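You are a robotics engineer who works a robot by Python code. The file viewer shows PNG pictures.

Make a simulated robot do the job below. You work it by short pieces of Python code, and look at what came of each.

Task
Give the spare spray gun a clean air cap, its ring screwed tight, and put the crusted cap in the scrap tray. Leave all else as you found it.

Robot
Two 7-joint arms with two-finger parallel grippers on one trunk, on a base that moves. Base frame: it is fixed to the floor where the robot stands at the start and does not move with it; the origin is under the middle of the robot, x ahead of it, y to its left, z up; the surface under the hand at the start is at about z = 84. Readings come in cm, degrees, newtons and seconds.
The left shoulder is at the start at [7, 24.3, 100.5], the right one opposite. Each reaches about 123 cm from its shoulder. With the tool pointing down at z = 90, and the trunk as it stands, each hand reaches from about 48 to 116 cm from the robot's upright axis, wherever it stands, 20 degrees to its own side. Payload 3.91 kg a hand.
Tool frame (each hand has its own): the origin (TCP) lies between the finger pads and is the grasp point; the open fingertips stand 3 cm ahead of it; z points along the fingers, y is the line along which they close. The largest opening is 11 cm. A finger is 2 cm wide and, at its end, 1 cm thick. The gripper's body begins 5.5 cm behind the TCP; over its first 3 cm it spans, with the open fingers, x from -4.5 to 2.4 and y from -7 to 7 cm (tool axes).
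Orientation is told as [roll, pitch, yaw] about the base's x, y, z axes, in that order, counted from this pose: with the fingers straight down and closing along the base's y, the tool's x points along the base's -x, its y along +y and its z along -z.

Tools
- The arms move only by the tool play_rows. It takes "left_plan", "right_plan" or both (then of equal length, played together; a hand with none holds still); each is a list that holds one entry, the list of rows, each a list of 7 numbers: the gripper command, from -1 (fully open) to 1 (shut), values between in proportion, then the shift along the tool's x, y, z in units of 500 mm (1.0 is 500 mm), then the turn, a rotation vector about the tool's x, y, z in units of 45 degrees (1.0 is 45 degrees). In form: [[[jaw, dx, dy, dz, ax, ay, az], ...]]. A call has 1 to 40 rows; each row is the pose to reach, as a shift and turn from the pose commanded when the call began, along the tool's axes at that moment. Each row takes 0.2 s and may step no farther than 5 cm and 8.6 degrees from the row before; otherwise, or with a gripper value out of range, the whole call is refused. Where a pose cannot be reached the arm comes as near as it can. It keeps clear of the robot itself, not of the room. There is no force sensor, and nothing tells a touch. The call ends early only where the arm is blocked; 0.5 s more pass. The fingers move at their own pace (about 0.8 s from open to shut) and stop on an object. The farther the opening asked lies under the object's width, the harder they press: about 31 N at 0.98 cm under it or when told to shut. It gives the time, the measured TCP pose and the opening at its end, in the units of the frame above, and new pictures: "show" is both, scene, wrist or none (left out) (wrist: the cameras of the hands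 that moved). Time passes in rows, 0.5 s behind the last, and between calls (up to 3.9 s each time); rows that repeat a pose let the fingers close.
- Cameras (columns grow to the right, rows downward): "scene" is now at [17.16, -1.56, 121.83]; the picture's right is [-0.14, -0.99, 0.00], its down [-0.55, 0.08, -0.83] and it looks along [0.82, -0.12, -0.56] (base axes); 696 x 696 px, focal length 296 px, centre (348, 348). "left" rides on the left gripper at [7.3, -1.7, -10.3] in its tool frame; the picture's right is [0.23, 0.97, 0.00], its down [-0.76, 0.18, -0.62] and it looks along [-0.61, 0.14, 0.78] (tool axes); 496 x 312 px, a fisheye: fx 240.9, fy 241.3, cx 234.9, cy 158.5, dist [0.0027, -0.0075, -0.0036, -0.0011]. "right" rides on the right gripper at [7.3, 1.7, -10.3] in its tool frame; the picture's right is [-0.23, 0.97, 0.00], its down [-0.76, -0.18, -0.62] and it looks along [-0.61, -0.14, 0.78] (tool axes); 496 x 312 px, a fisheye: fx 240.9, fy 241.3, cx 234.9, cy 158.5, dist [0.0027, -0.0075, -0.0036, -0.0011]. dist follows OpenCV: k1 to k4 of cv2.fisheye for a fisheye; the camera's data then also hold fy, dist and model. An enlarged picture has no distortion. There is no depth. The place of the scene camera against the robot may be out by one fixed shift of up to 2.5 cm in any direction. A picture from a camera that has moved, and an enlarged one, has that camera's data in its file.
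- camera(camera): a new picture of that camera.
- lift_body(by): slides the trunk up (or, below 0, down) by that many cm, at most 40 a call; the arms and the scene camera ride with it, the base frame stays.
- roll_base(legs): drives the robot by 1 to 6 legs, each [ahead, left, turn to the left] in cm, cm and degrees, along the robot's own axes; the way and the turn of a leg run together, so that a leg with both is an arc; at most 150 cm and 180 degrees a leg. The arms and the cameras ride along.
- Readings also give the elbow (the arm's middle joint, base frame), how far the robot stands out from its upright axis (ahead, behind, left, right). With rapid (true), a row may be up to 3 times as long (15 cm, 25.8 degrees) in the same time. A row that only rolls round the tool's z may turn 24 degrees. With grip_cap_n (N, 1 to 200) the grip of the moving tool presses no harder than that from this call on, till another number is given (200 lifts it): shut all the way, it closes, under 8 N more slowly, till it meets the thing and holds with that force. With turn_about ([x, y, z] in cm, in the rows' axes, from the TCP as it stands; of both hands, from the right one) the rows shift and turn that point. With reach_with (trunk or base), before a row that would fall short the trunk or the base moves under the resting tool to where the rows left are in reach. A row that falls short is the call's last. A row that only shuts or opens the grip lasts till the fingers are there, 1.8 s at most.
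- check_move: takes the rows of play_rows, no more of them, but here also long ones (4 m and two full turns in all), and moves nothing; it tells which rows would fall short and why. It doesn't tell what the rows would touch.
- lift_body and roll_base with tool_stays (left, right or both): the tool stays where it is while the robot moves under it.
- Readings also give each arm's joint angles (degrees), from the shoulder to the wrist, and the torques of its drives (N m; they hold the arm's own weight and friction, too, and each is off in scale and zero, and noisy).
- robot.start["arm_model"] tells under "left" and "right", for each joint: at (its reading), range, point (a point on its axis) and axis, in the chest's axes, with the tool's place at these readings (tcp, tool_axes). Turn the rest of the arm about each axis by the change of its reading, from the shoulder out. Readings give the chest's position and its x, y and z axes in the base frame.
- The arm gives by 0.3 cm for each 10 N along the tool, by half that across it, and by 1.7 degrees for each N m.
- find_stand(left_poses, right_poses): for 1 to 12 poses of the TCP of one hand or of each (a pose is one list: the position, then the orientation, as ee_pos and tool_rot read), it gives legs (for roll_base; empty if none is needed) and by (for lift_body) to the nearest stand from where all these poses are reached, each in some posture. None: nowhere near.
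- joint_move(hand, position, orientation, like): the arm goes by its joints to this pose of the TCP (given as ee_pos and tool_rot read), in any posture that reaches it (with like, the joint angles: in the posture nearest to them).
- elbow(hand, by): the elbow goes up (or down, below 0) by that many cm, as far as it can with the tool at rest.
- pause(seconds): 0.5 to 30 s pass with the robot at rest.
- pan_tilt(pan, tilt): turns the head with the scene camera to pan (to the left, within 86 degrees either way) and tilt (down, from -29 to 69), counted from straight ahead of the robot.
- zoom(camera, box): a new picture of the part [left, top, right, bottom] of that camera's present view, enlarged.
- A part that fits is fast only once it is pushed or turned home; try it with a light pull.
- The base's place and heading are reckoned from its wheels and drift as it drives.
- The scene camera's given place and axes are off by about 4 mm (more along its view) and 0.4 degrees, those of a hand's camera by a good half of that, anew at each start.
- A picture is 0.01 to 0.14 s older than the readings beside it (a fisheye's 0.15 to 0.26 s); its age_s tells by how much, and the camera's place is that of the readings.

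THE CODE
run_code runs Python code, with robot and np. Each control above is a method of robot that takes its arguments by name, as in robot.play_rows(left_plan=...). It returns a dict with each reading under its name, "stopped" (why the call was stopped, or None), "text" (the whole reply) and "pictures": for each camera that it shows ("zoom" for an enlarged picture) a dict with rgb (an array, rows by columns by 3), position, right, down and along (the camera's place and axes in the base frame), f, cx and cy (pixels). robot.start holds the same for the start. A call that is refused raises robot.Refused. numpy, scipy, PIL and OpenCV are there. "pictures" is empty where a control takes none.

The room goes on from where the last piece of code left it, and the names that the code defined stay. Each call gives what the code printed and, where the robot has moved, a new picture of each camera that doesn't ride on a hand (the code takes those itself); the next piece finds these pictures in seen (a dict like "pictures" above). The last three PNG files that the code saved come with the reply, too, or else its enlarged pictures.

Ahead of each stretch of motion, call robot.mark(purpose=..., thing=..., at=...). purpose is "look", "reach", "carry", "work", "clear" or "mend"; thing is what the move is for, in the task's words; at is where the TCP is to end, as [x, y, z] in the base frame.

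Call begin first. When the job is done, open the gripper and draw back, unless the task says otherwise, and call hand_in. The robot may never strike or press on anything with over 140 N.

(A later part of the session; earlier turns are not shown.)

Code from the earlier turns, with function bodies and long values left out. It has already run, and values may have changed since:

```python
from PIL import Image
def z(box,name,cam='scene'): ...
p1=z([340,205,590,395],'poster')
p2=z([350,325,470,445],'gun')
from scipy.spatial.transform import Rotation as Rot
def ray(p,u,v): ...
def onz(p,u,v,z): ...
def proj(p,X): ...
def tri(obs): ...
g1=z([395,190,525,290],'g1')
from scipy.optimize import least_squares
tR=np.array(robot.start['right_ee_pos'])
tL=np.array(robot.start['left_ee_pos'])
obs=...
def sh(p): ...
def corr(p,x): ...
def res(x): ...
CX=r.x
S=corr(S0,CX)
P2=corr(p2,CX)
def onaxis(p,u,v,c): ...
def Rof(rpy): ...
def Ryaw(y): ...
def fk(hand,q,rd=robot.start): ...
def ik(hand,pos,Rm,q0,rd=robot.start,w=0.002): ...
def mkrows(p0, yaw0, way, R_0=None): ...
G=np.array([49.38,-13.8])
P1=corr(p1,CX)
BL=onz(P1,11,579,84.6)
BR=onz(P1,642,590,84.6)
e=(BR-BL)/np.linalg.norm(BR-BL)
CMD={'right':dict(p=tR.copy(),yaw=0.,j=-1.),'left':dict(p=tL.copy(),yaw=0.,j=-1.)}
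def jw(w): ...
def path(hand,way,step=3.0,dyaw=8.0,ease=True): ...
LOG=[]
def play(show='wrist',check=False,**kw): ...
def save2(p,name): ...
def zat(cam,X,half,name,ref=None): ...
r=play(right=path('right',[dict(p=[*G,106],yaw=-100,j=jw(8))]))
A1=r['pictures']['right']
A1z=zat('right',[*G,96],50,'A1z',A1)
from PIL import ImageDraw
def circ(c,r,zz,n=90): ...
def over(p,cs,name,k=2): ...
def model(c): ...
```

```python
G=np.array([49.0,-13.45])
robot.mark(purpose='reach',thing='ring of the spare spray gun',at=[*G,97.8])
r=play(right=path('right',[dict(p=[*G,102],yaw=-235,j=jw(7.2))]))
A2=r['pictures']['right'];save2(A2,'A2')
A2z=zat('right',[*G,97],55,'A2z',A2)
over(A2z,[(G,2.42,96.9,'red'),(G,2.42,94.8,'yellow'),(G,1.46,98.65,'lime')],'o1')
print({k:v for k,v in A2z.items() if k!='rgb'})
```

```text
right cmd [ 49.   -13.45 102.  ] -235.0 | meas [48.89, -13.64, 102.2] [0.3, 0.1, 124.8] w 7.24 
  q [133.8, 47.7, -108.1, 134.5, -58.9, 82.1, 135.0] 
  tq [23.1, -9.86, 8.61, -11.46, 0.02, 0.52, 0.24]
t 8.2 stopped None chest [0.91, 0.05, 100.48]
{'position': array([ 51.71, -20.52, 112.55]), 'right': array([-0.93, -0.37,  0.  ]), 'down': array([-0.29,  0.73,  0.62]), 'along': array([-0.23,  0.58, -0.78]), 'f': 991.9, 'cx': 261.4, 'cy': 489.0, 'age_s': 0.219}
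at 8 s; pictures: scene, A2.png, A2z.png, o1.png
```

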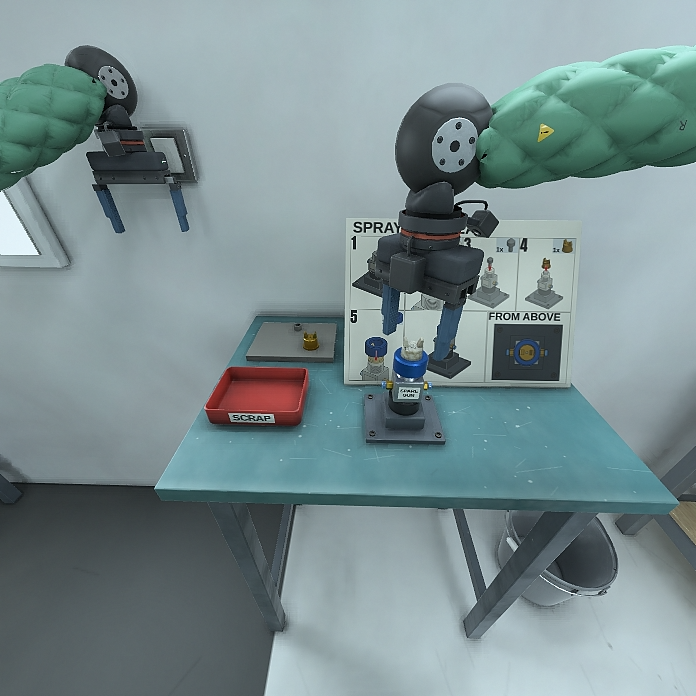

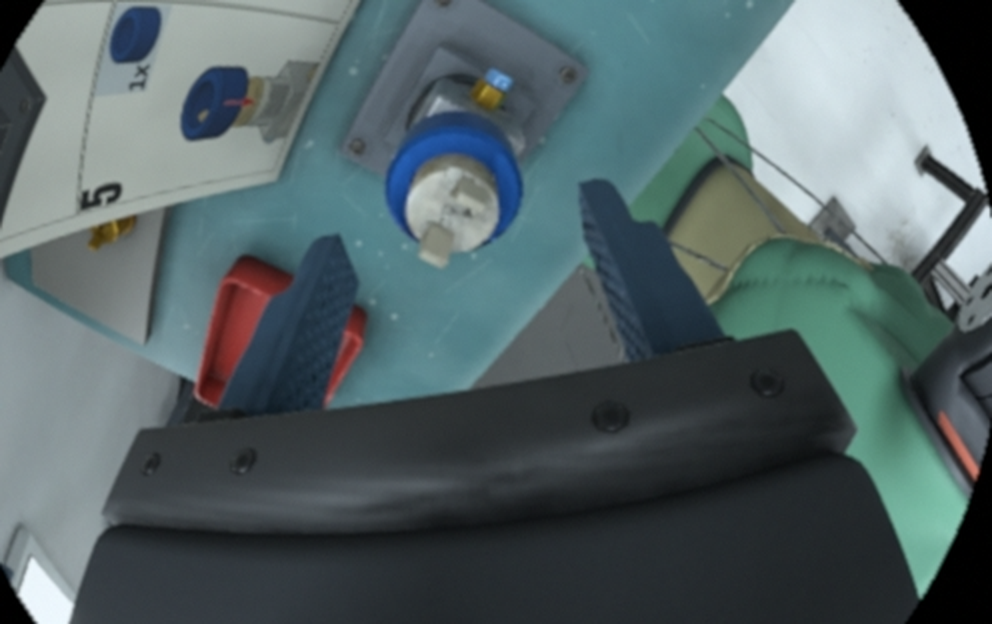

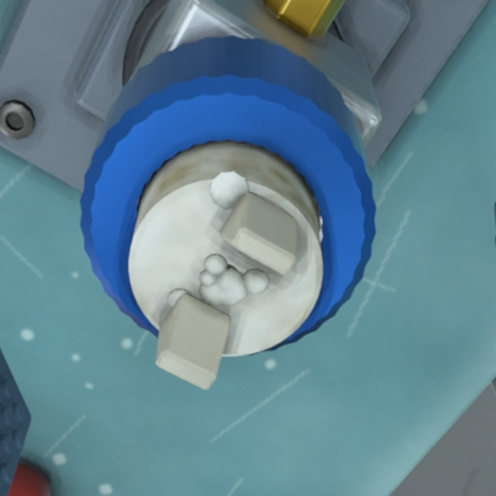

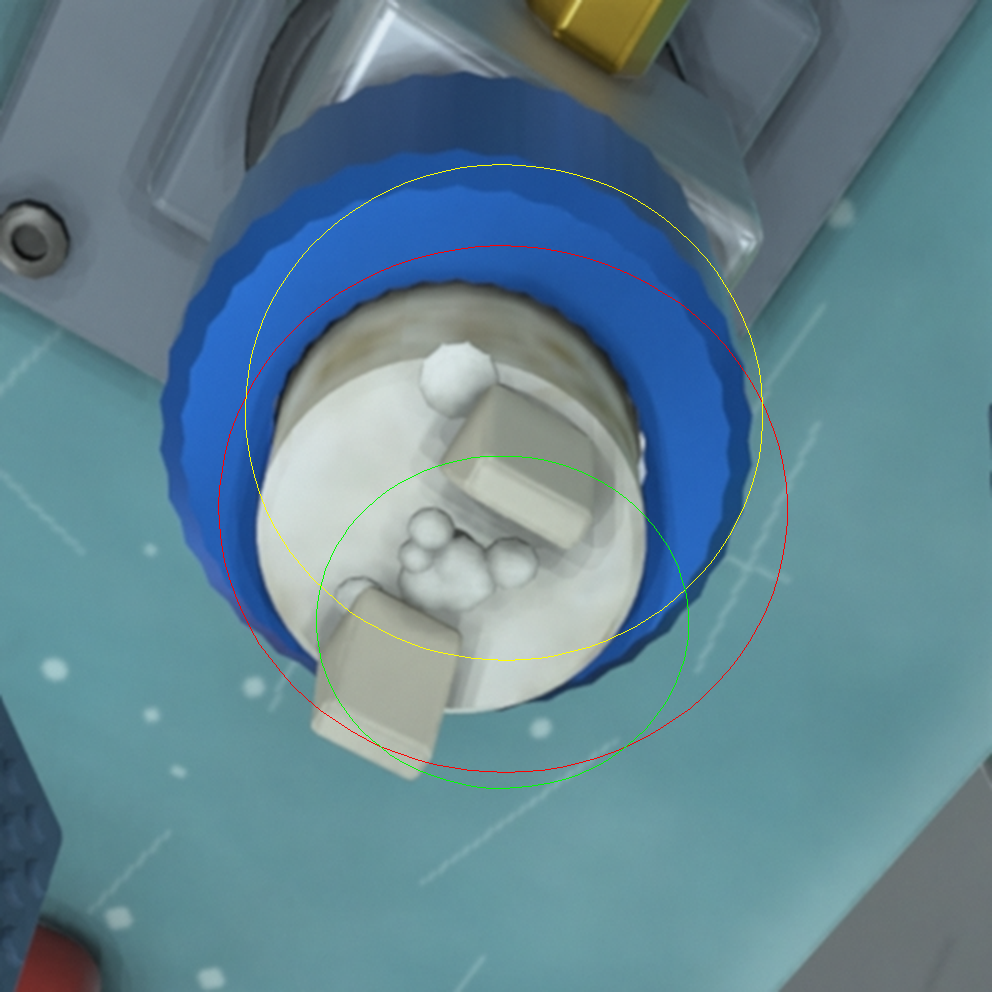

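```python
rA2=LOG[-1]
def toolpts(rd,h,pts):
    Rm=Rof(rd[h+'_tool_rot']);return np.array(rd[h+'_ee_pos'])+np.array(pts,float)@Rm.T
w=rA2['right_width']/2
F1=z([130,100,200,170],'F1','right');F2=z([270,75,340,145],'F2','right')
for p,s in ((F1,-1),(F2,1)):
    print(proj(p,toolpts(rA2,'right',[[1,s*w,3],[-1,s*w,3],[1,s*(w+1),3],[-1,s*(w+1),3]])))
S2=z([365,280,480,395],'S2')
print(proj(corr(S2,CX),toolpts(rA2,'right',[[x,s*(w+t),3] for s in (1,-1) for t in (0,1) for x in (1,-1)])))
print(rA2['robot x, y, heading'],S2['position'])
```

```text
[[340.69 145.08]
 [410.86 306.45]
 [247.1  165.08]
 [323.64 323.56]]
[[132.49 163.84]
 [147.94 342.43]
 [238.7  141.14]
 [245.69 323.25]]
[[461.48 436.78]
 [407.11 474.47]
 [503.47 456.97]
 [449.49 495.93]
 [193.69 307.96]
 [137.79 338.05]
 [161.04 292.25]
 [105.07 321.48]]
[-0.16, -0.02, 0.0] [ 17.07  -1.51 121.92]
at 8 s; pictures: F1.png, F2.png, S2.png
```

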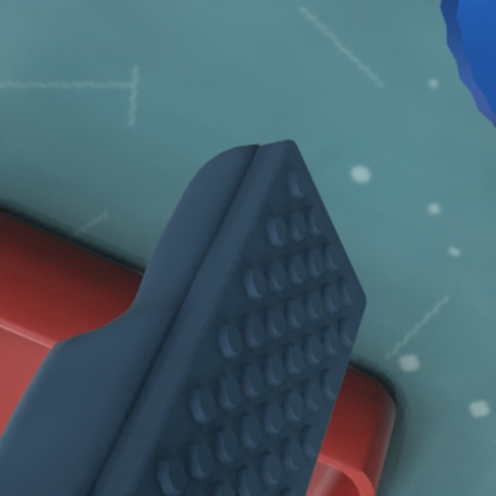

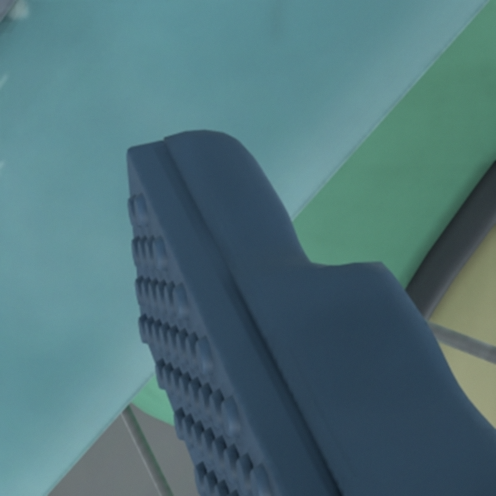

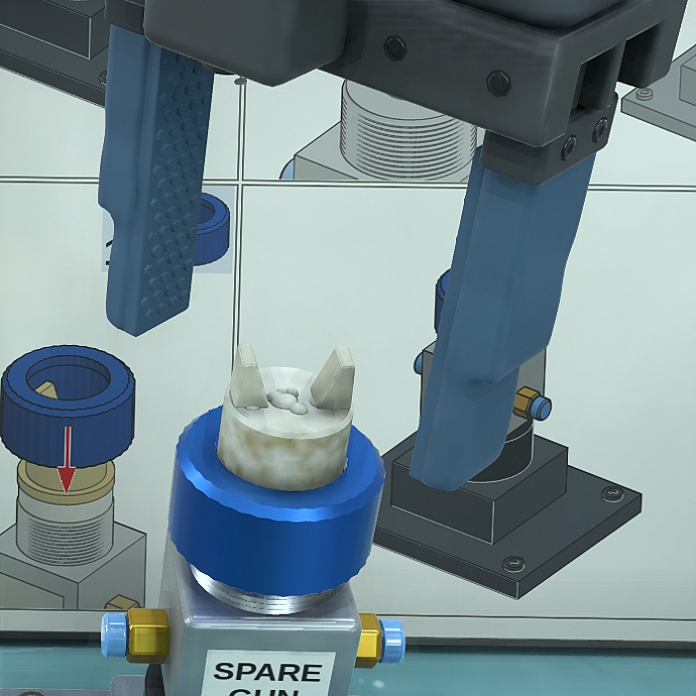

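```python
rA1=LOG[0]
def hcorr(p,x):
    # mount error in the camera's own axes; zoom pictures keep the same axes
    B=np.stack([p['right'],p['down'],p['along']],1)
    q=dict(p);q['position']=p['position']+B@x[:3]
    B2=B@Rot.from_rotvec(np.radians(x[3:6])).as_matrix()
    q['right'],q['down'],q['along']=B2.T
    return q
def cres(p,c,r,zz,pts):
    out=[]
    for uv in pts:
        o,d=ray(p,*uv);X=o+d*(zz-o[2])/d[2]
        out.append(np.linalg.norm(X[:2]-c)-r)
    return np.array(out)
h2=lambda L:[(u/2-.25,v/2-.25) for u,v in L]
capA1=h2([(284,620),(612,625),(448,461),(330,735),(575,520),(330,510)])
capA2=h2([(257,535),(646,530),(400,363),(455,713),(590,660),(310,655),(300,425)])
ringA1=h2([(197,545),(706,550),(452,289),(260,385),(640,375),(250,700),(655,700)])
ringA2=h2([(161,420),(752,430),(457,150),(240,243),(680,250),(215,590),(700,595)])
def bres(x,verbose=False):
    cs,hr=x[:6],x[6:12];dl=x[12];g=x[13:15];zc,rc,zr,rr,zs=x[15:20];yaw,a,b=x[20:23];n1,n2=x[23:29],x[29:35];ball=x[35:38];s0=x[38:41]
    c0=lambda p:corr(corr(p,cs),np.r_[s0,0,0,0])
    a1=lambda p:corr(hcorr(p,hr),n1);a2=lambda p:corr(hcorr(p,hr),n2)
    R=[]
    for p,X,uv in obs:
        t=tR if p is g1 else tL
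        X2=X+[0,np.sign(X[1]-t[1])*dl,0]
        R.append((proj(c0(p),X2)[0]-uv)/3.5)
    w=rA2['right_width']/2+dl
    T=lambda P:toolpts(rA2,'right',P)
    R.append((proj(corr(S2,cs),T([[1,-w,3],[-1,-w,3],[-1,w,3]])+n2[:3])-[(188,308),(136,337),(410,476)]).ravel()/3)
    R.append((proj(hcorr(F1,hr),T([[1,-w,3],[-1,-w,3]]))-[(293,139),(367,299)]).ravel()/6)
    R.append((proj(hcorr(F2,hr),T([[1,w,3]]))-[(127,149)]).ravel()/6)
    R+= [cres(a1(A1z),g,rc,zc,capA1)/.03,cres(a2(A2z),g,rc,zc,capA2)/.03,cres(a1(A1z),g,rr,zr,ringA1)/.04,cres(a2(A2z),g,rr,zr,ringA2)/.04]
    R.append(cres(corr(S2,cs),g,rc,zc,[(223,402),(353,410),(285,442),(290,367)])/.04)
    R.append(cres(c0(p2),g,rc,zc,[(300,119),(427,125),(360,156),(365,88)])/.04)
    cy,sy=np.cos(np.radians(yaw)),np.sin(np.radians(yaw))
    sp=lambda i,j:np.r_[g+np.array([cy,sy])*a*i+np.array([-sy,cy])*b*j,zs]
    R.append((proj(c0(p2),[sp(1,1),sp(1,-1),sp(-1,1),sp(-1,-1)])-[(117,412),(451,420),(128,627),(512,636)]).ravel()/2)
    R.append((proj(a1(A1z),sp(1,-1))[0]-(402,263))/2);R.append((proj(a2(A2z),sp(1,1))[0]-(15,120))/2)
    R.append((proj(a1(A1),[sp(-1,1),sp(1,1)])-h2([(383,41),(512,10)])).ravel()/.8)
    R.append((proj(a2(A2),[sp(-1,-1)])-h2([(567,75)])).ravel()/.8)
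    R+=[(proj(a1(A1z),ball)[0]-(202,329))/2,(proj(a2(A2z),ball)[0]-(256,282))/2]
    R+=[cs[:3]/1.5,cs[3:]/.3,hr[:3]/.2,hr[3:]/.25,[dl/.15],n1[:3]/.07,n1[3:]/.15,n2[:3]/.07,n2[3:]/.15,s0/.07]
    if verbose:
        for q in R: print(np.array(q))
    return np.concatenate(R)
x0=np.r_[CX,np.zeros(6),0.1,49.1,-13.7,98.5,1.46,96.7,2.42,85.4,-9.5,4,4.9,np.zeros(12),48.6,-13.5,98.7,0,0,0]
rb=least_squares(bres,x0);x=rb.x;bres(x,True)
sd=np.sqrt(np.diag(np.linalg.inv(rb.jac.T@rb.jac)))
print('scene',x[:6],'hand',x[6:12],'dl',x[12],'\nG',x[13:15],sd[13:15],'zc rc zr rr zs',x[15:20],sd[15:20],x[20:23])
```

```text
[-0.94  0.03]
[-0.19 -0.14]
[-0.41 -0.29]
[-0.02 -0.02]
[ 0.34 -0.33]
[ 0.19 -0.03]
[ 0.24 -0.41 -0.86 -0.02 -0.45  0.38]
[ 0.2  -0.56  0.41  0.24]
[-0.24 -0.47]
[-0.4  -1.23  0.24  0.3  -0.3  -0.18]
[ 0.24  0.06  0.08  0.01 -0.56  0.24 -0.44]
[-0.33 -0.54  0.5  -1.45 -0.06  0.3  -0.18]
[ 0.04  0.35  0.7  -0.52  0.72  0.16  0.32]
[-0.23 -0.8   2.05  1.71]
[-0.03  0.26 -0.27 -0.1 ]
[-0.15  0.05  0.49 -0.24  0.05  0.21  0.62  0.38]
[-0.46  0.12]
[ 0.31 -0.02]
[ 0.15  1.09 -0.68  0.89]
[0.43 0.63]
[-0.14  0.06]
[-0.12 -0.06]
[ 0.18  0.93 -0.53]
[-0.82  1.6  -0.29]
[ 1.17 -0.24  1.65]
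[-1.53  0.43 -0.04]
[0.73]
[ 0.85  0.07 -0.06]
[-0.36  0.14  0.26]
[-0.17  0.55  0.27]
[ 0.99  0.37 -0.25]
[-0.47  0.11 -0.53]
scene [ 0.28  1.39 -0.8  -0.25  0.48 -0.09] hand [ 0.23 -0.05  0.33 -0.38  0.11 -0.01] dl 0.10913151646007525 
G [ 49.26 -13.78] [0.05 0.05] zc rc zr rr zs [98.47  1.47 96.9   2.41 85.16] [0.06 0.01 0.08 0.02 0.13] [-9.56  4.01  4.99]
at 8 s; pictures: none, as the robot has not moved
```

```python
CX=x[:6].copy();HR=x[6:12].copy();G=x[13:15].copy()
GC=G+[0.10,0.08]
robot.mark(purpose='reach',thing='ring of the spare spray gun',at=[*G,97.8])
r=play(right=path('right',[dict(p=[*GC,99.5],j=jw(6.6),n=2),dict(p=[*GC,97.65],j=jw(6.2),n=3),dict(n=1),dict(j=1,n=1),dict(n=2)]))
A3=r['pictures']['right'];save2(A3,'A3')
S3=z([365,300,465,400],'S3')
```

```text
right cmd [ 49.36 -13.7   97.65] -235.0 | meas [49.37, -13.7, 97.96] [-0.3, 0.1, 124.9] w 4.65 
  q [131.2, 47.9, -110.8, 136.5, -63.9, 78.8, 136.2] 
  tq [22.83, -9.32, 8.58, -6.27, 0.86, 0.86, 0.3]
t 10.5 stopped None chest [0.95, -0.01, 100.59]
at 11 s; pictures: scene, A3.png, S3.png
```

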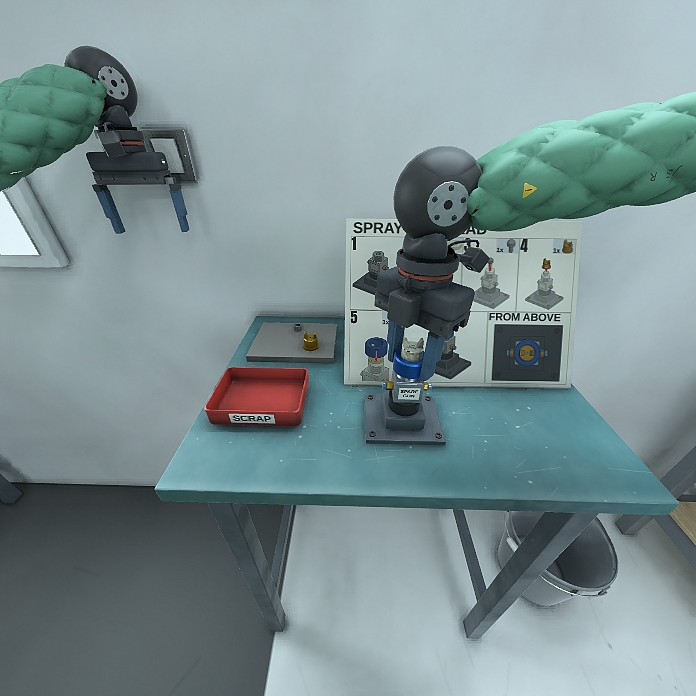

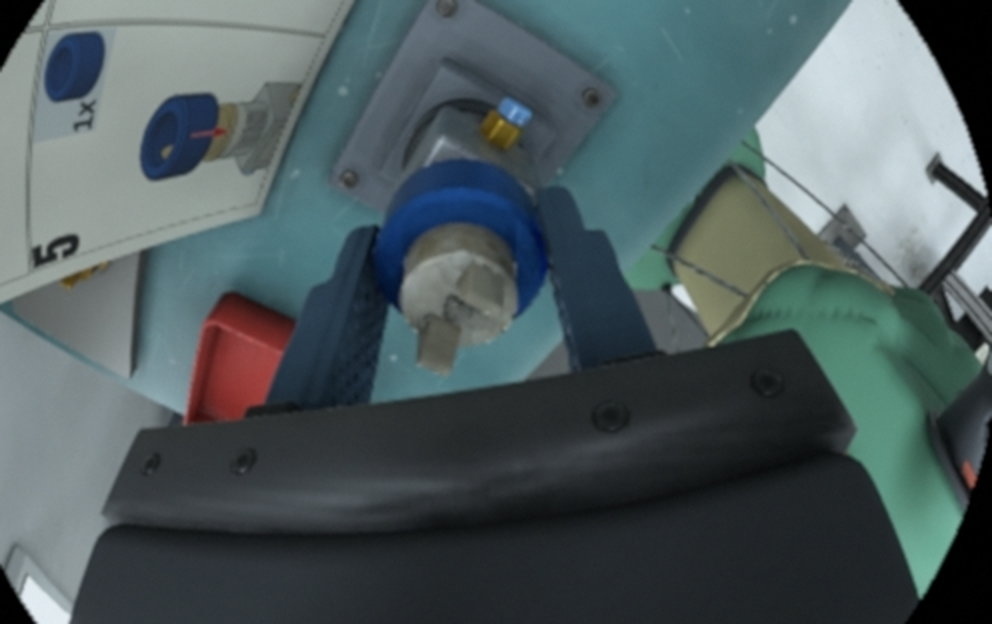

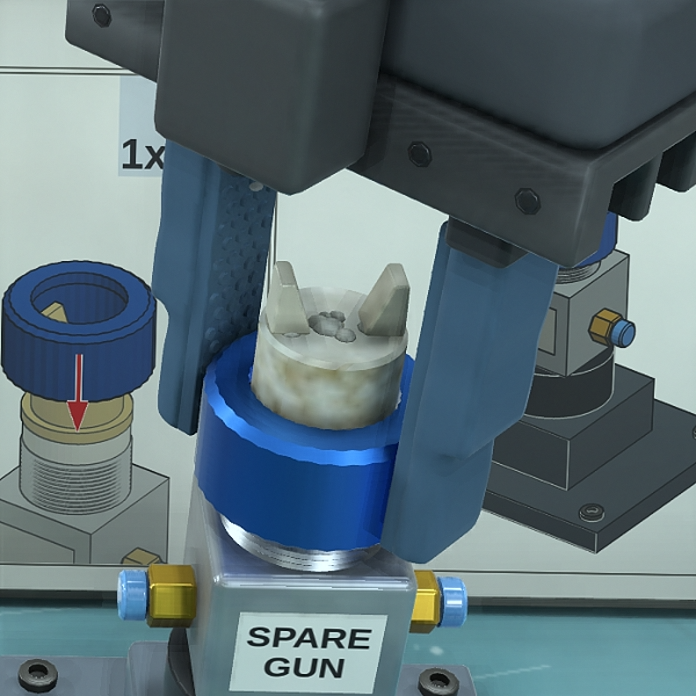

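```python
rA3=LOG[-1]
A3z=z([175,70,290,185],'A3z','right')
q=hcorr(A3z,HR)
t=np.array(rA3['right_ee_pos'])
over(q,[(t[:2],2.41,96.9,'red'),(t[:2],2.41,94.7,'yellow'),(t[:2],1.47,98.47,'lime')],'o1')
over(corr(S3,CX),[(G,2.41,96.9,'red'),(G,2.41,94.7,'yellow'),(G,1.47,98.47,'lime')],'o2',1)
```

```text
at 11 s; pictures: A3z.png, o1.png, o2.png
```

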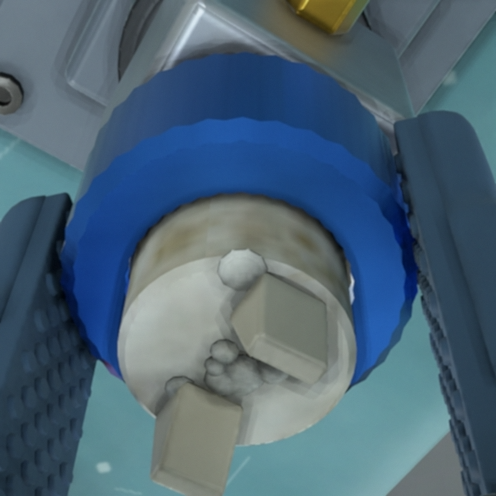

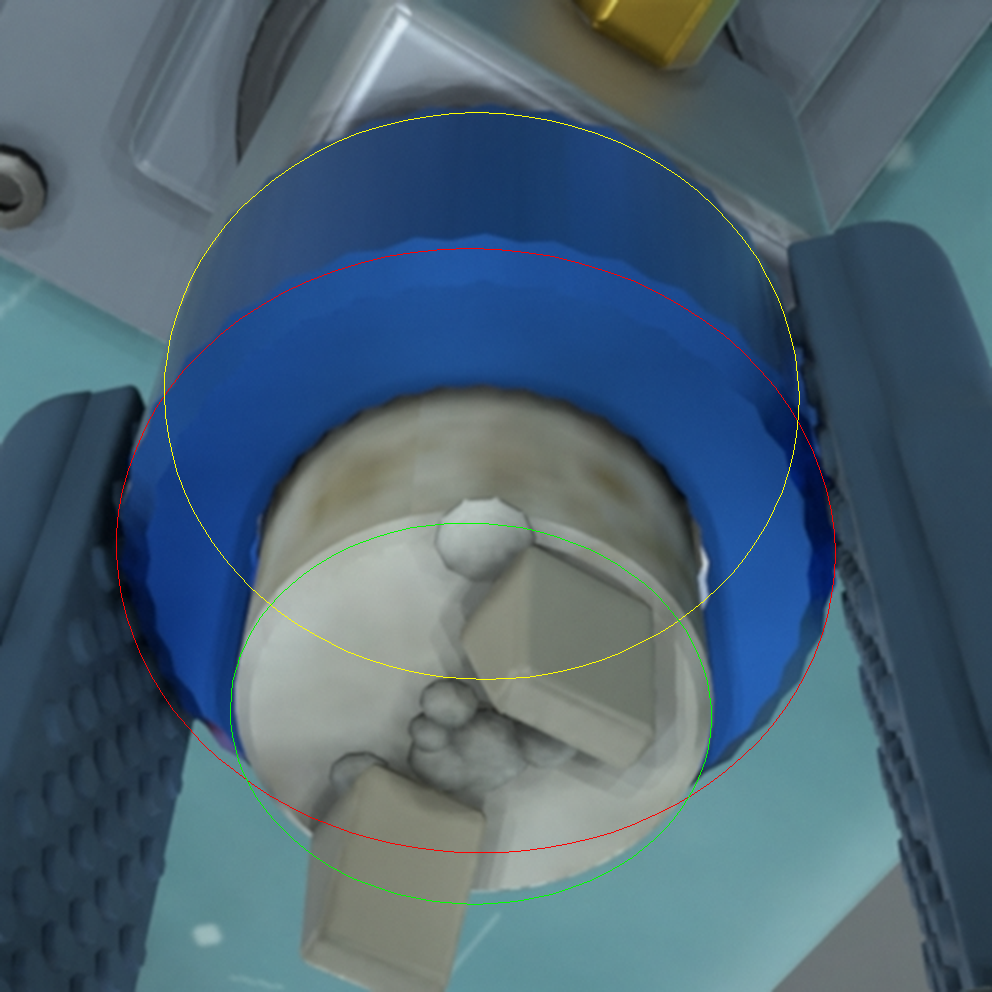

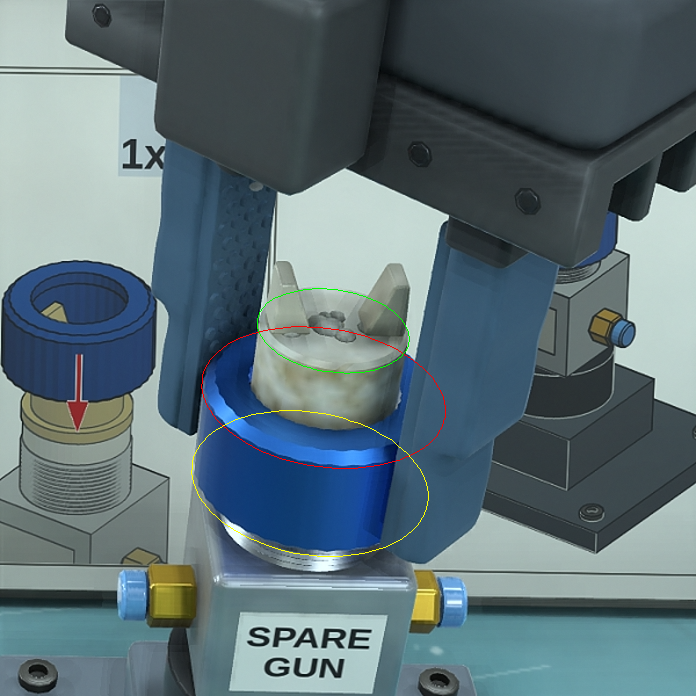

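```python
robot.mark(purpose='work',thing='ring of the spare spray gun (unscrew)',at=[*G,98.1])
pts=path('right',[dict(yaw=-220,n=3),dict(p=[*GC,97.85],yaw=-10,dyaw=8.4)])
r=play(right=pts)
rA4=r
A4z=z([175,70,290,185],'A4z','right')
S4=z([365,300,465,400],'S4')
over(corr(S4,CX),[(G,2.41,96.9,'red'),(G,2.41,94.7,'yellow'),(G,1.47,98.47,'lime')],'o2',1)
```

```text
right cmd [ 49.36 -13.7   97.85] -10.0 | meas [49.25, -13.68, 98.07] [-0.4, -0.1, -9.7] w 4.65 
  q [108.6, 49.9, -85.9, 136.3, -69.1, 94.0, -82.6] 
  tq [25.39, -6.43, 9.47, -5.52, 0.97, 0.3, 0.32]
t 16.6 stopped None chest [0.96, -0.04, 100.6]
at 17 s; pictures: scene, A4z.png, S4.png, o2.png
```

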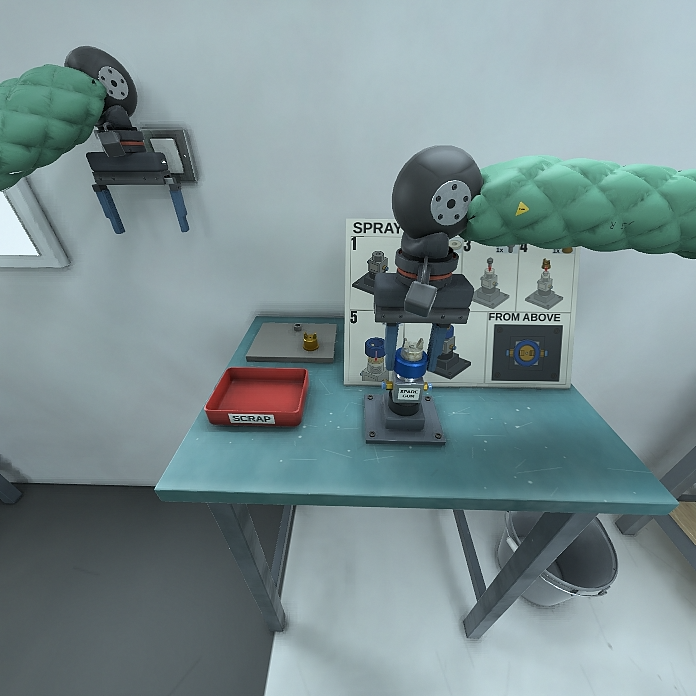

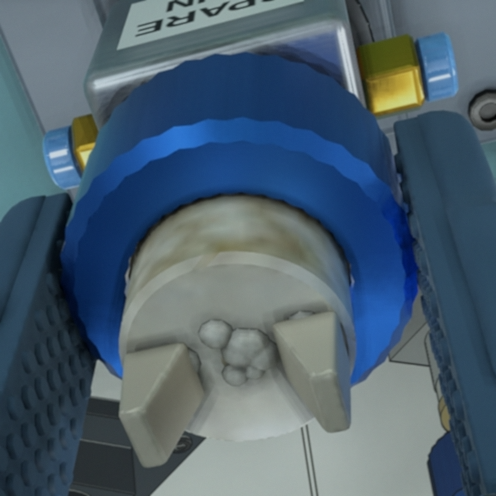

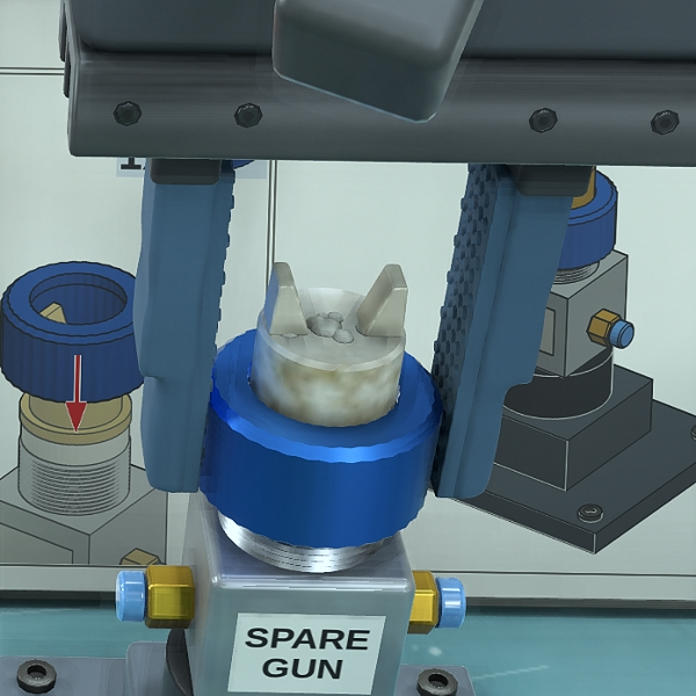

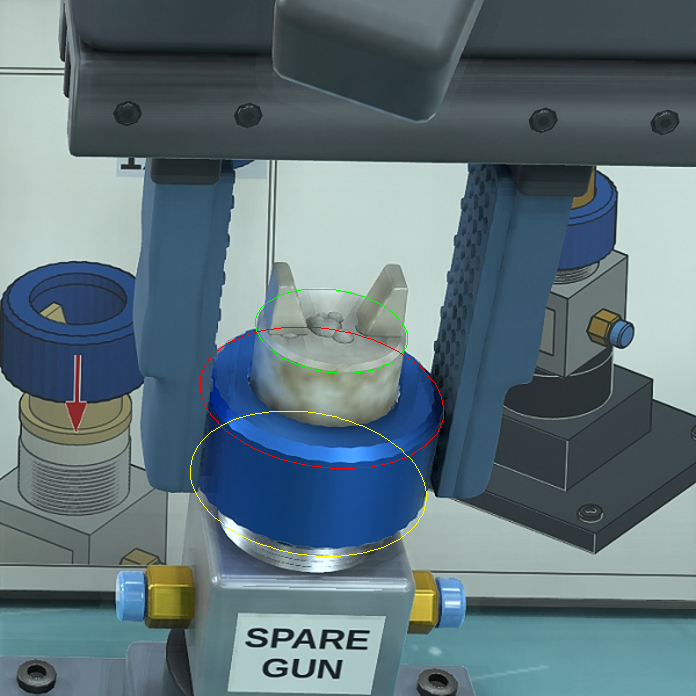

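```python
pts=path('right',[dict(p=[*GC,97.92],yaw=72,dyaw=8.4),dict(p=[*GC,98.2],n=2)])
play(check=True,right=pts)
r=play(right=pts)
rA5=r
A5z=z([175,70,290,185],'A5z','right')
S5=z([365,300,465,400],'S5')
```

```text
every row is in reach
right cmd [ 49.36 -13.7   98.2 ] 72.0 | meas [49.24, -13.67, 98.1] [-0.3, 0.0, 71.9] w 4.65 
  q [101.3, 49.2, -77.8, 136.4, -70.5, 98.7, -162.5] 
  tq [29.14, -4.12, 12.73, -9.15, -0.17, 0.46, 0.29]
t 19.2 stopped None chest [1.02, 0.08, 100.47]
at 19 s; pictures: scene, A5z.png, S5.png
```

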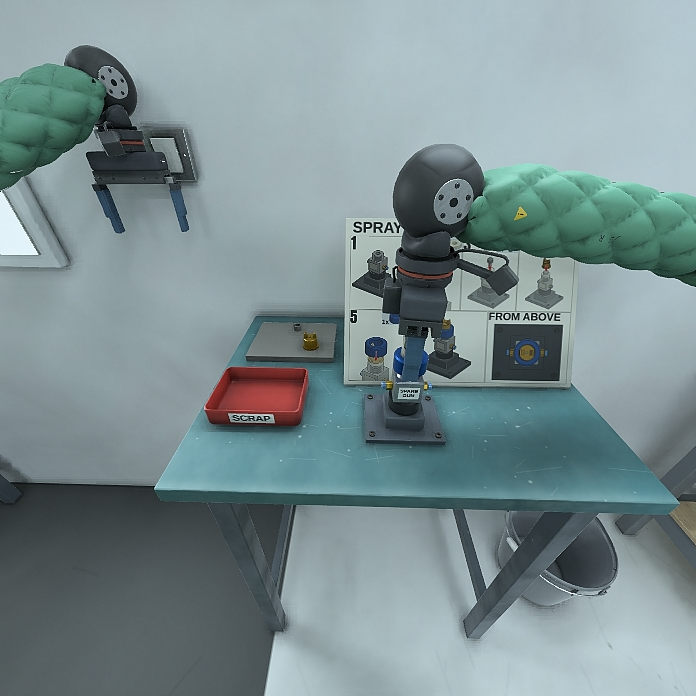

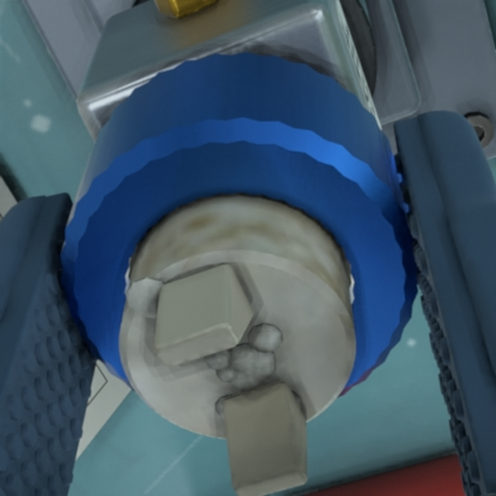

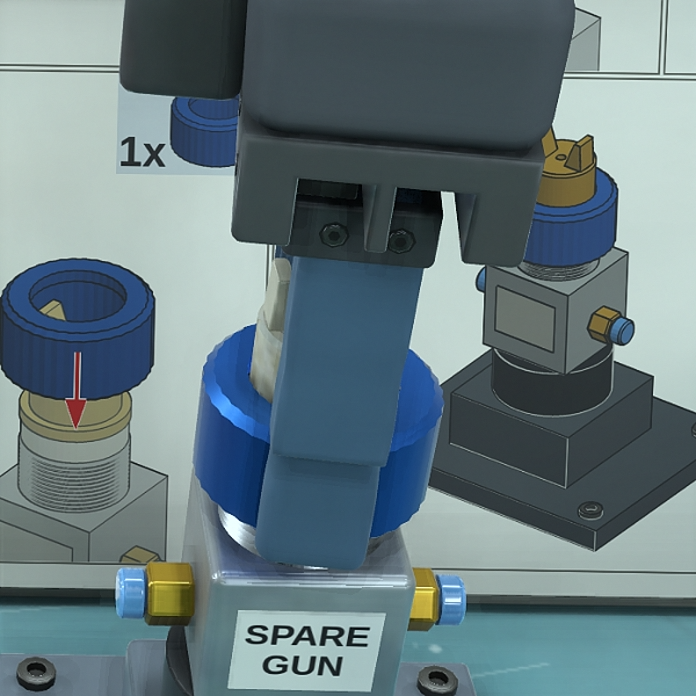

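```python
robot.mark(purpose='work',thing='ring of the spare spray gun (unscrew, second stroke)',at=[*G,98.1])
r=play(show='none',right=path('right',[dict(p=[*GC,97.85],n=1),dict(j=jw(6.3),n=1),dict(yaw=-235,dyaw=22),dict(n=1),dict(j=1,n=1),dict(n=1)]))
A6z=z([175,70,290,185],'A6z','right')
r=play(right=path('right',[dict(p=[*GC,98.05],yaw=-220,n=2),dict(p=[*GC,98.15],yaw=-150,dyaw=8.4)]))
A7z=z([175,70,290,185],'A7z','right')
S7=z([365,300,465,400],'S7')
```

```text
right cmd [ 49.36 -13.7   97.85] -235.0 | meas [49.21, -13.64, 97.97] [0.2, -0.1, 124.8] w 4.65 
  q [131.4, 47.7, -110.7, 136.2, -63.4, 79.1, 136.1] 
  tq [23.82, -8.86, 9.68, -10.35, -0.16, 1.0, 0.28]
t 24.0 stopped None chest [0.94, 0.06, 100.42]
right cmd [ 49.36 -13.7   98.15] -150.0 | meas [49.21, -13.75, 97.99] [0.0, 0.0, -149.9] w 4.65 
  q [121.5, 49.6, -99.7, 136.4, -66.1, 85.8, 54.1] 
  tq [28.12, -7.65, 13.52, -12.54, -0.34, 0.47, 0.37]
t 26.6 stopped None chest [0.92, 0.0, 100.45]
at 27 s; pictures: scene, A6z.png, A7z.png, S7.png
```

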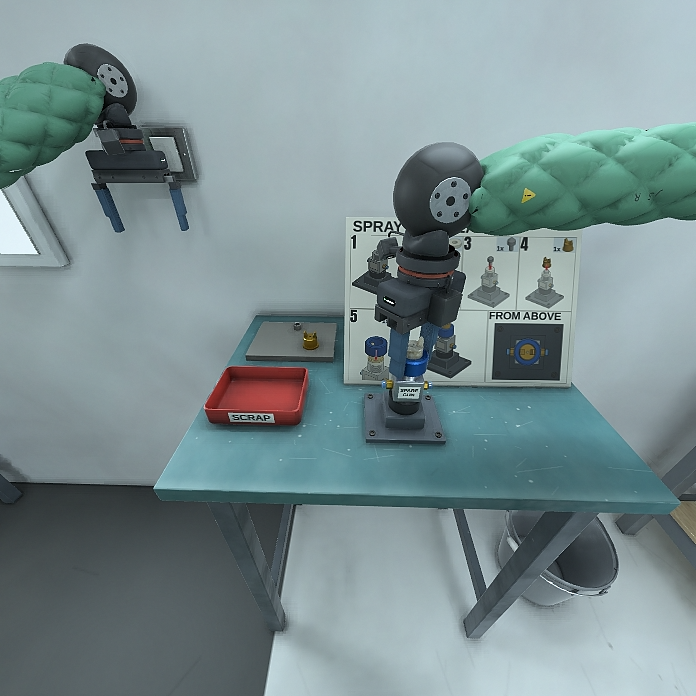

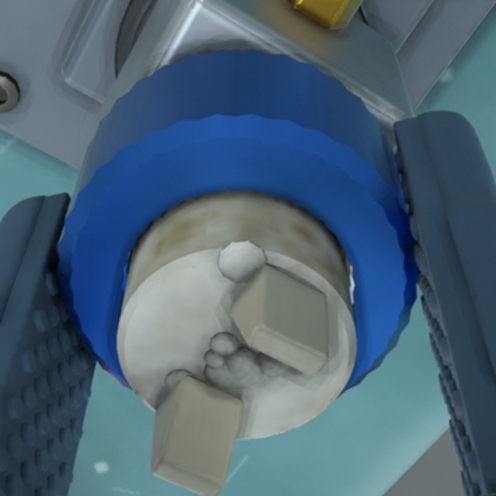

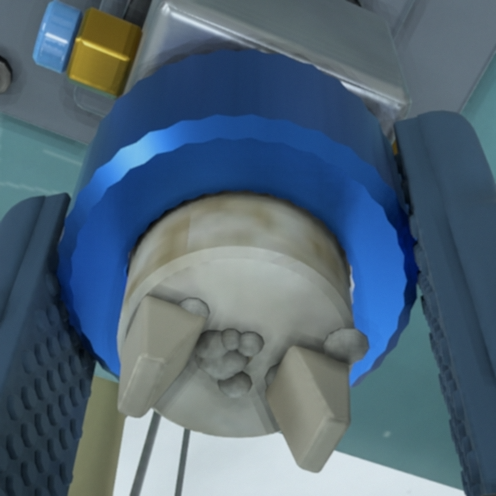

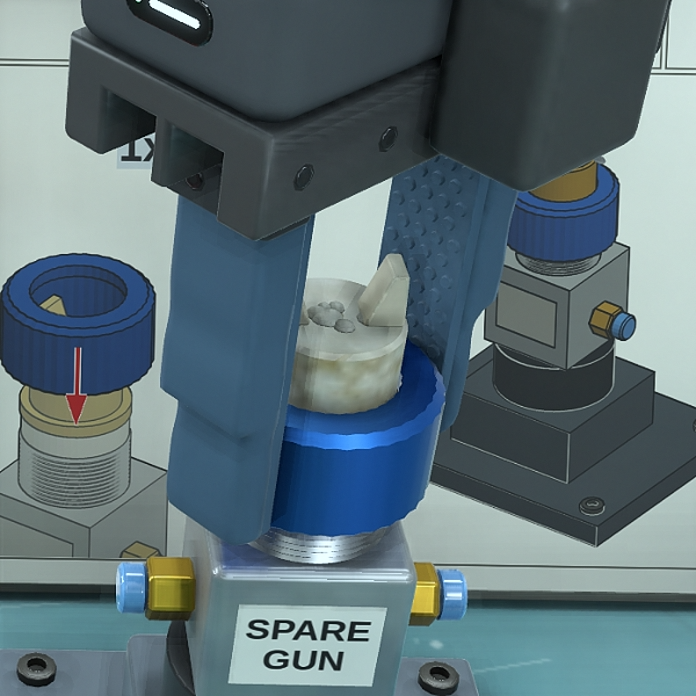

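```python
r=play(right=path('right',[dict(p=[*GC,98.25],yaw=-10,dyaw=8.4)]))
A8z=z([175,70,290,185],'A8z','right')
S8=z([365,300,465,400],'S8')
```

```text
right cmd [ 49.36 -13.7   98.25] -10.0 | meas [49.22, -13.86, 98.08] [0.0, -0.1, -9.8] w 4.65 
  q [107.7, 49.9, -84.7, 136.4, -69.2, 94.5, -82.4] 
  tq [28.74, -6.07, 12.89, -5.13, 1.72, 0.55, 0.24]
t 30.3 stopped None chest [1.09, 0.04, 100.62]
at 30 s; pictures: scene, A8z.png, S8.png
```

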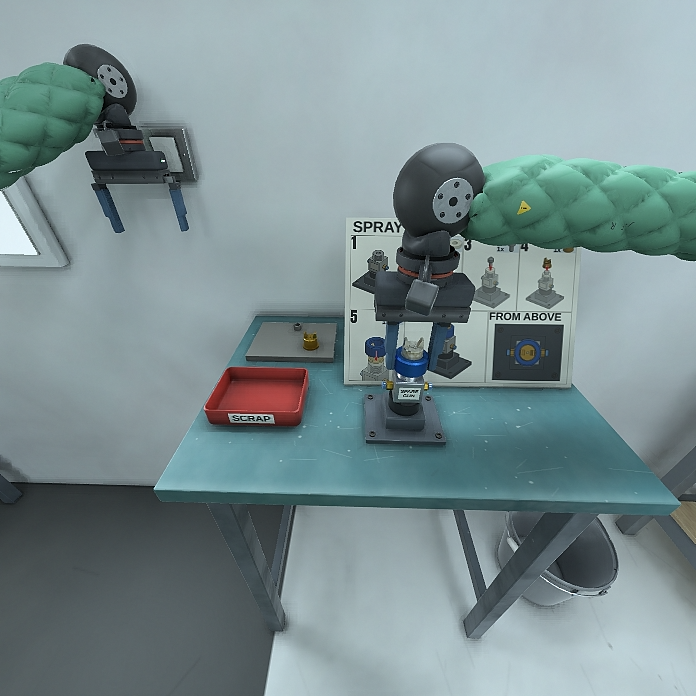

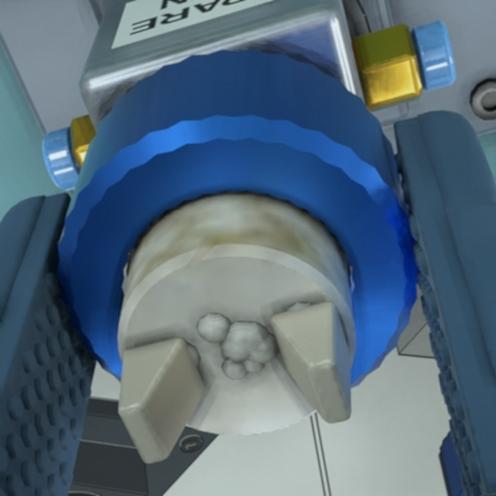

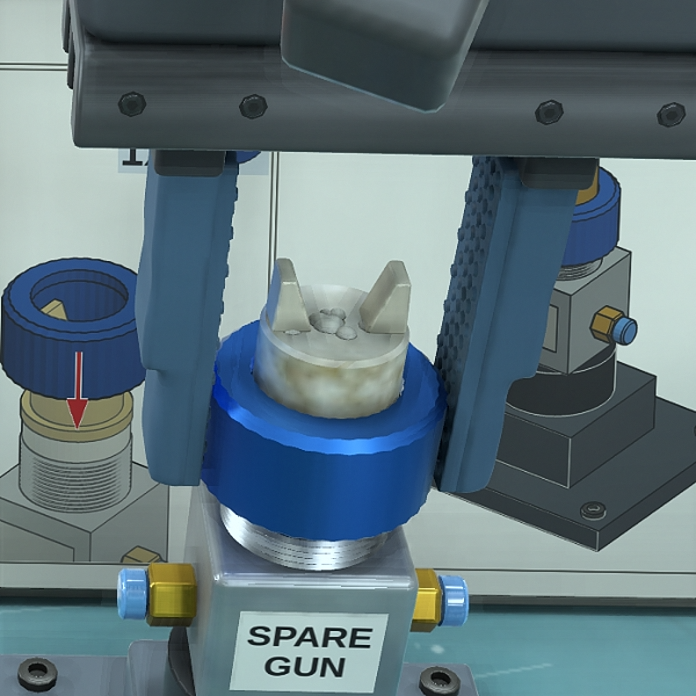

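```python
r=play(right=path('right',[dict(p=[*GC,98.32],yaw=74,dyaw=8.4)]))
A9z=z([175,70,290,185],'A9z','right')
S9=z([365,300,465,400],'S9')
```

```text
right cmd [ 49.36 -13.7   98.32] 74.0 | meas [49.34, -13.55, 98.12] [-0.1, -0.2, 73.9] w 4.65 
  q [99.9, 49.1, -76.3, 136.5, -70.7, 99.4, -164.2] 
  tq [30.27, -3.19, 13.83, -6.47, 0.78, 1.07, 0.48]
t 32.7 stopped None chest [1.09, 0.17, 100.6]
at 33 s; pictures: scene, A9z.png, S9.png
```

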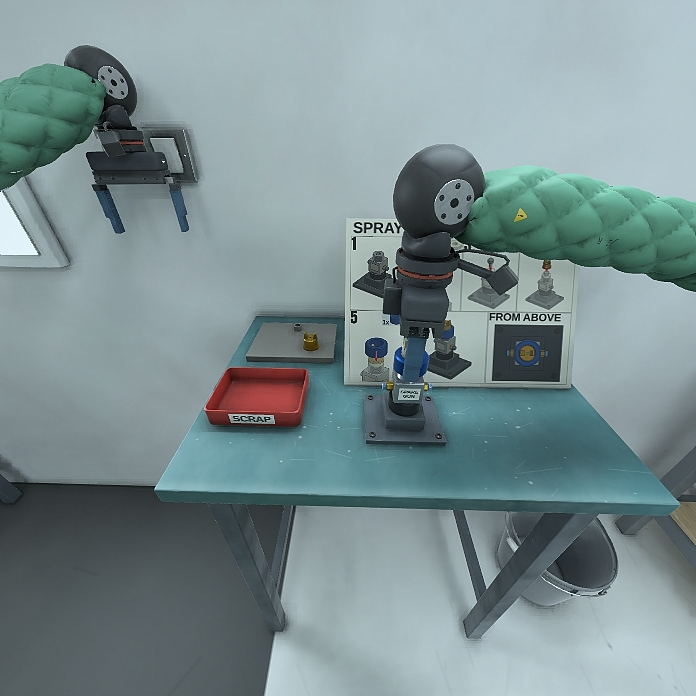

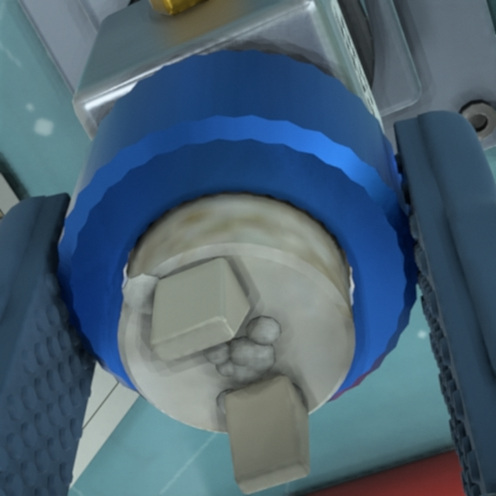

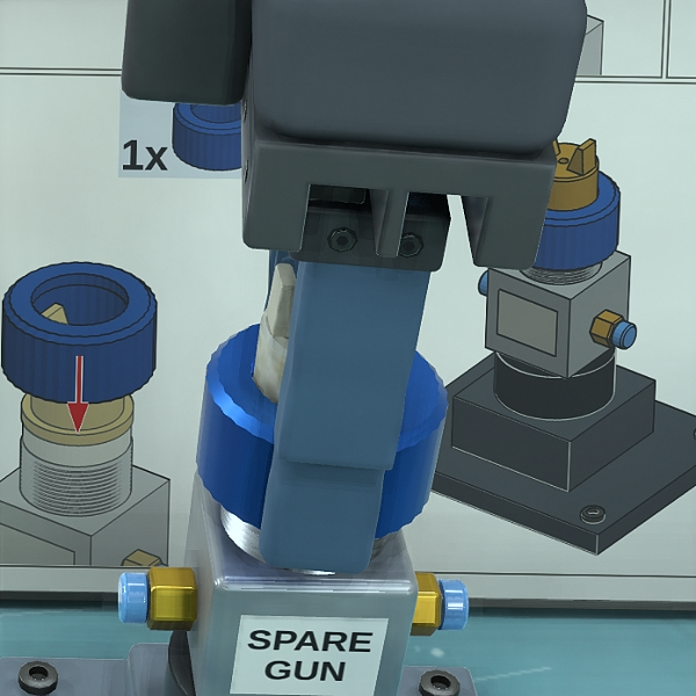

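```python
robot.mark(purpose='work',thing='ring of the spare spray gun (unscrew, third stroke)',at=[*G,98.4])
pts=path('right',[dict(p=[*GC,97.95],n=1),dict(j=jw(6.3),n=1),dict(yaw=-235,dyaw=22),dict(n=1),dict(j=1,n=1),dict(n=1),dict(p=[*GC,98.15],yaw=-220,n=2),dict(p=[*GC,98.3],yaw=-110,dyaw=8.5)])
print(len(pts))
r=play(right=pts)
A10z=z([175,70,290,185],'A10z','right')
S10=z([365,300,465,400],'S10')
```

```text
35
right cmd [ 49.36 -13.7   98.3 ] -110.0 | meas [49.26, -13.71, 98.12] [-0.2, 0.0, -110.0] w 4.73 
  q [116.7, 50.0, -94.4, 136.2, -66.9, 88.8, 15.3] 
  tq [27.74, -7.3, 12.72, -11.04, -0.3, 0.22, 0.37]
t 40.6 stopped None chest [0.97, 0.1, 100.39]
at 41 s; pictures: scene, A10z.png, S10.png
```

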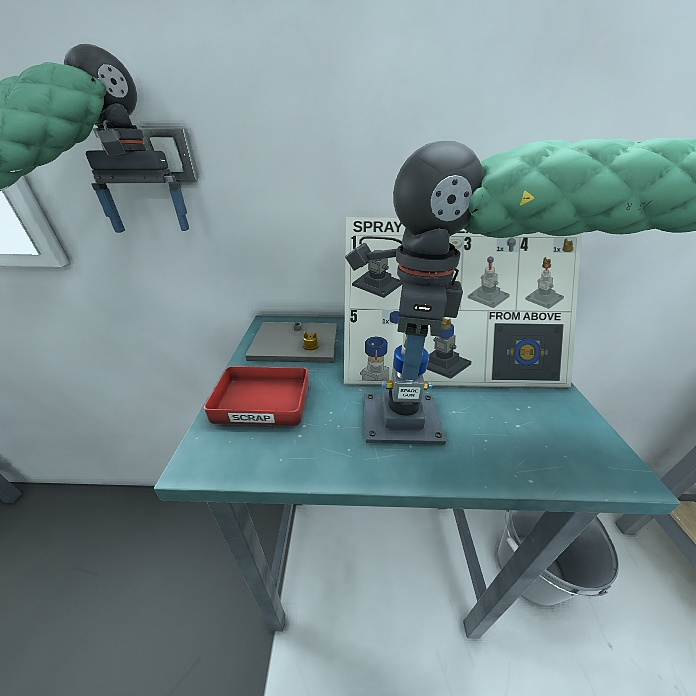

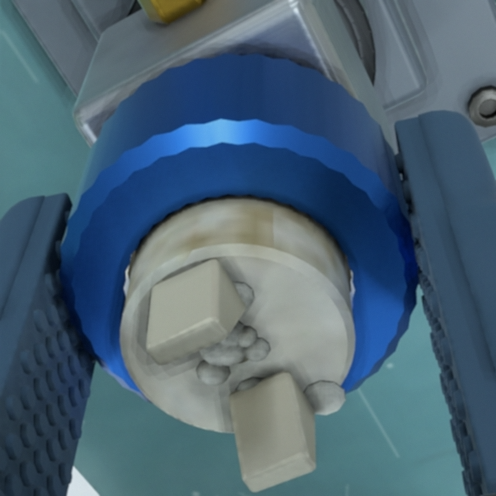

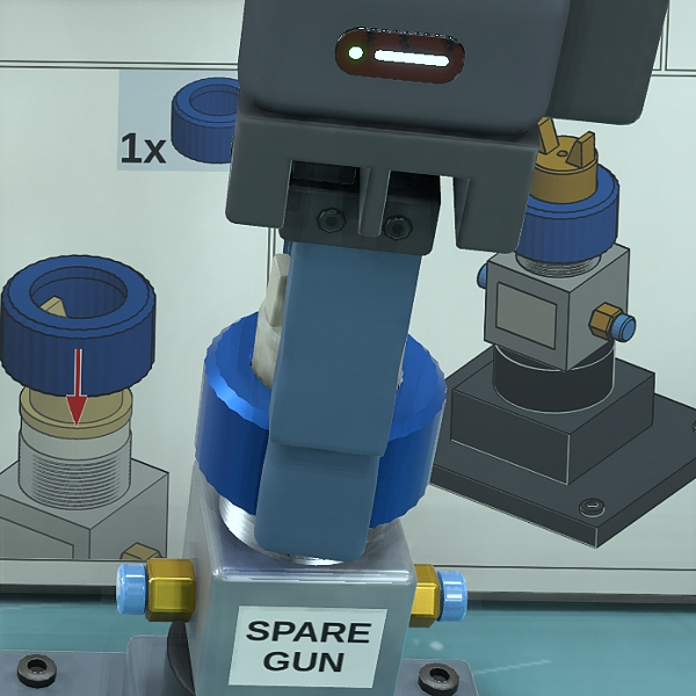

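```python
r=play(right=path('right',[dict(p=[*GC,98.38],yaw=0,dyaw=8.5)]))
A11z=z([175,70,290,185],'A11z','right')
S11=z([365,300,465,400],'S11')
```

```text
right cmd [ 49.36 -13.7   98.38] 0.0 | meas [49.29, -13.67, 98.17] [-0.2, 0.0, 0.3] w 4.73 
  q [106.5, 49.7, -83.0, 136.2, -69.0, 95.8, -92.1] 
  tq [29.0, -6.07, 13.18, -7.06, 0.84, 0.31, 0.3]
t 43.6 stopped None chest [1.01, 0.05, 100.36]
at 44 s; pictures: scene, A11z.png, S11.png
```

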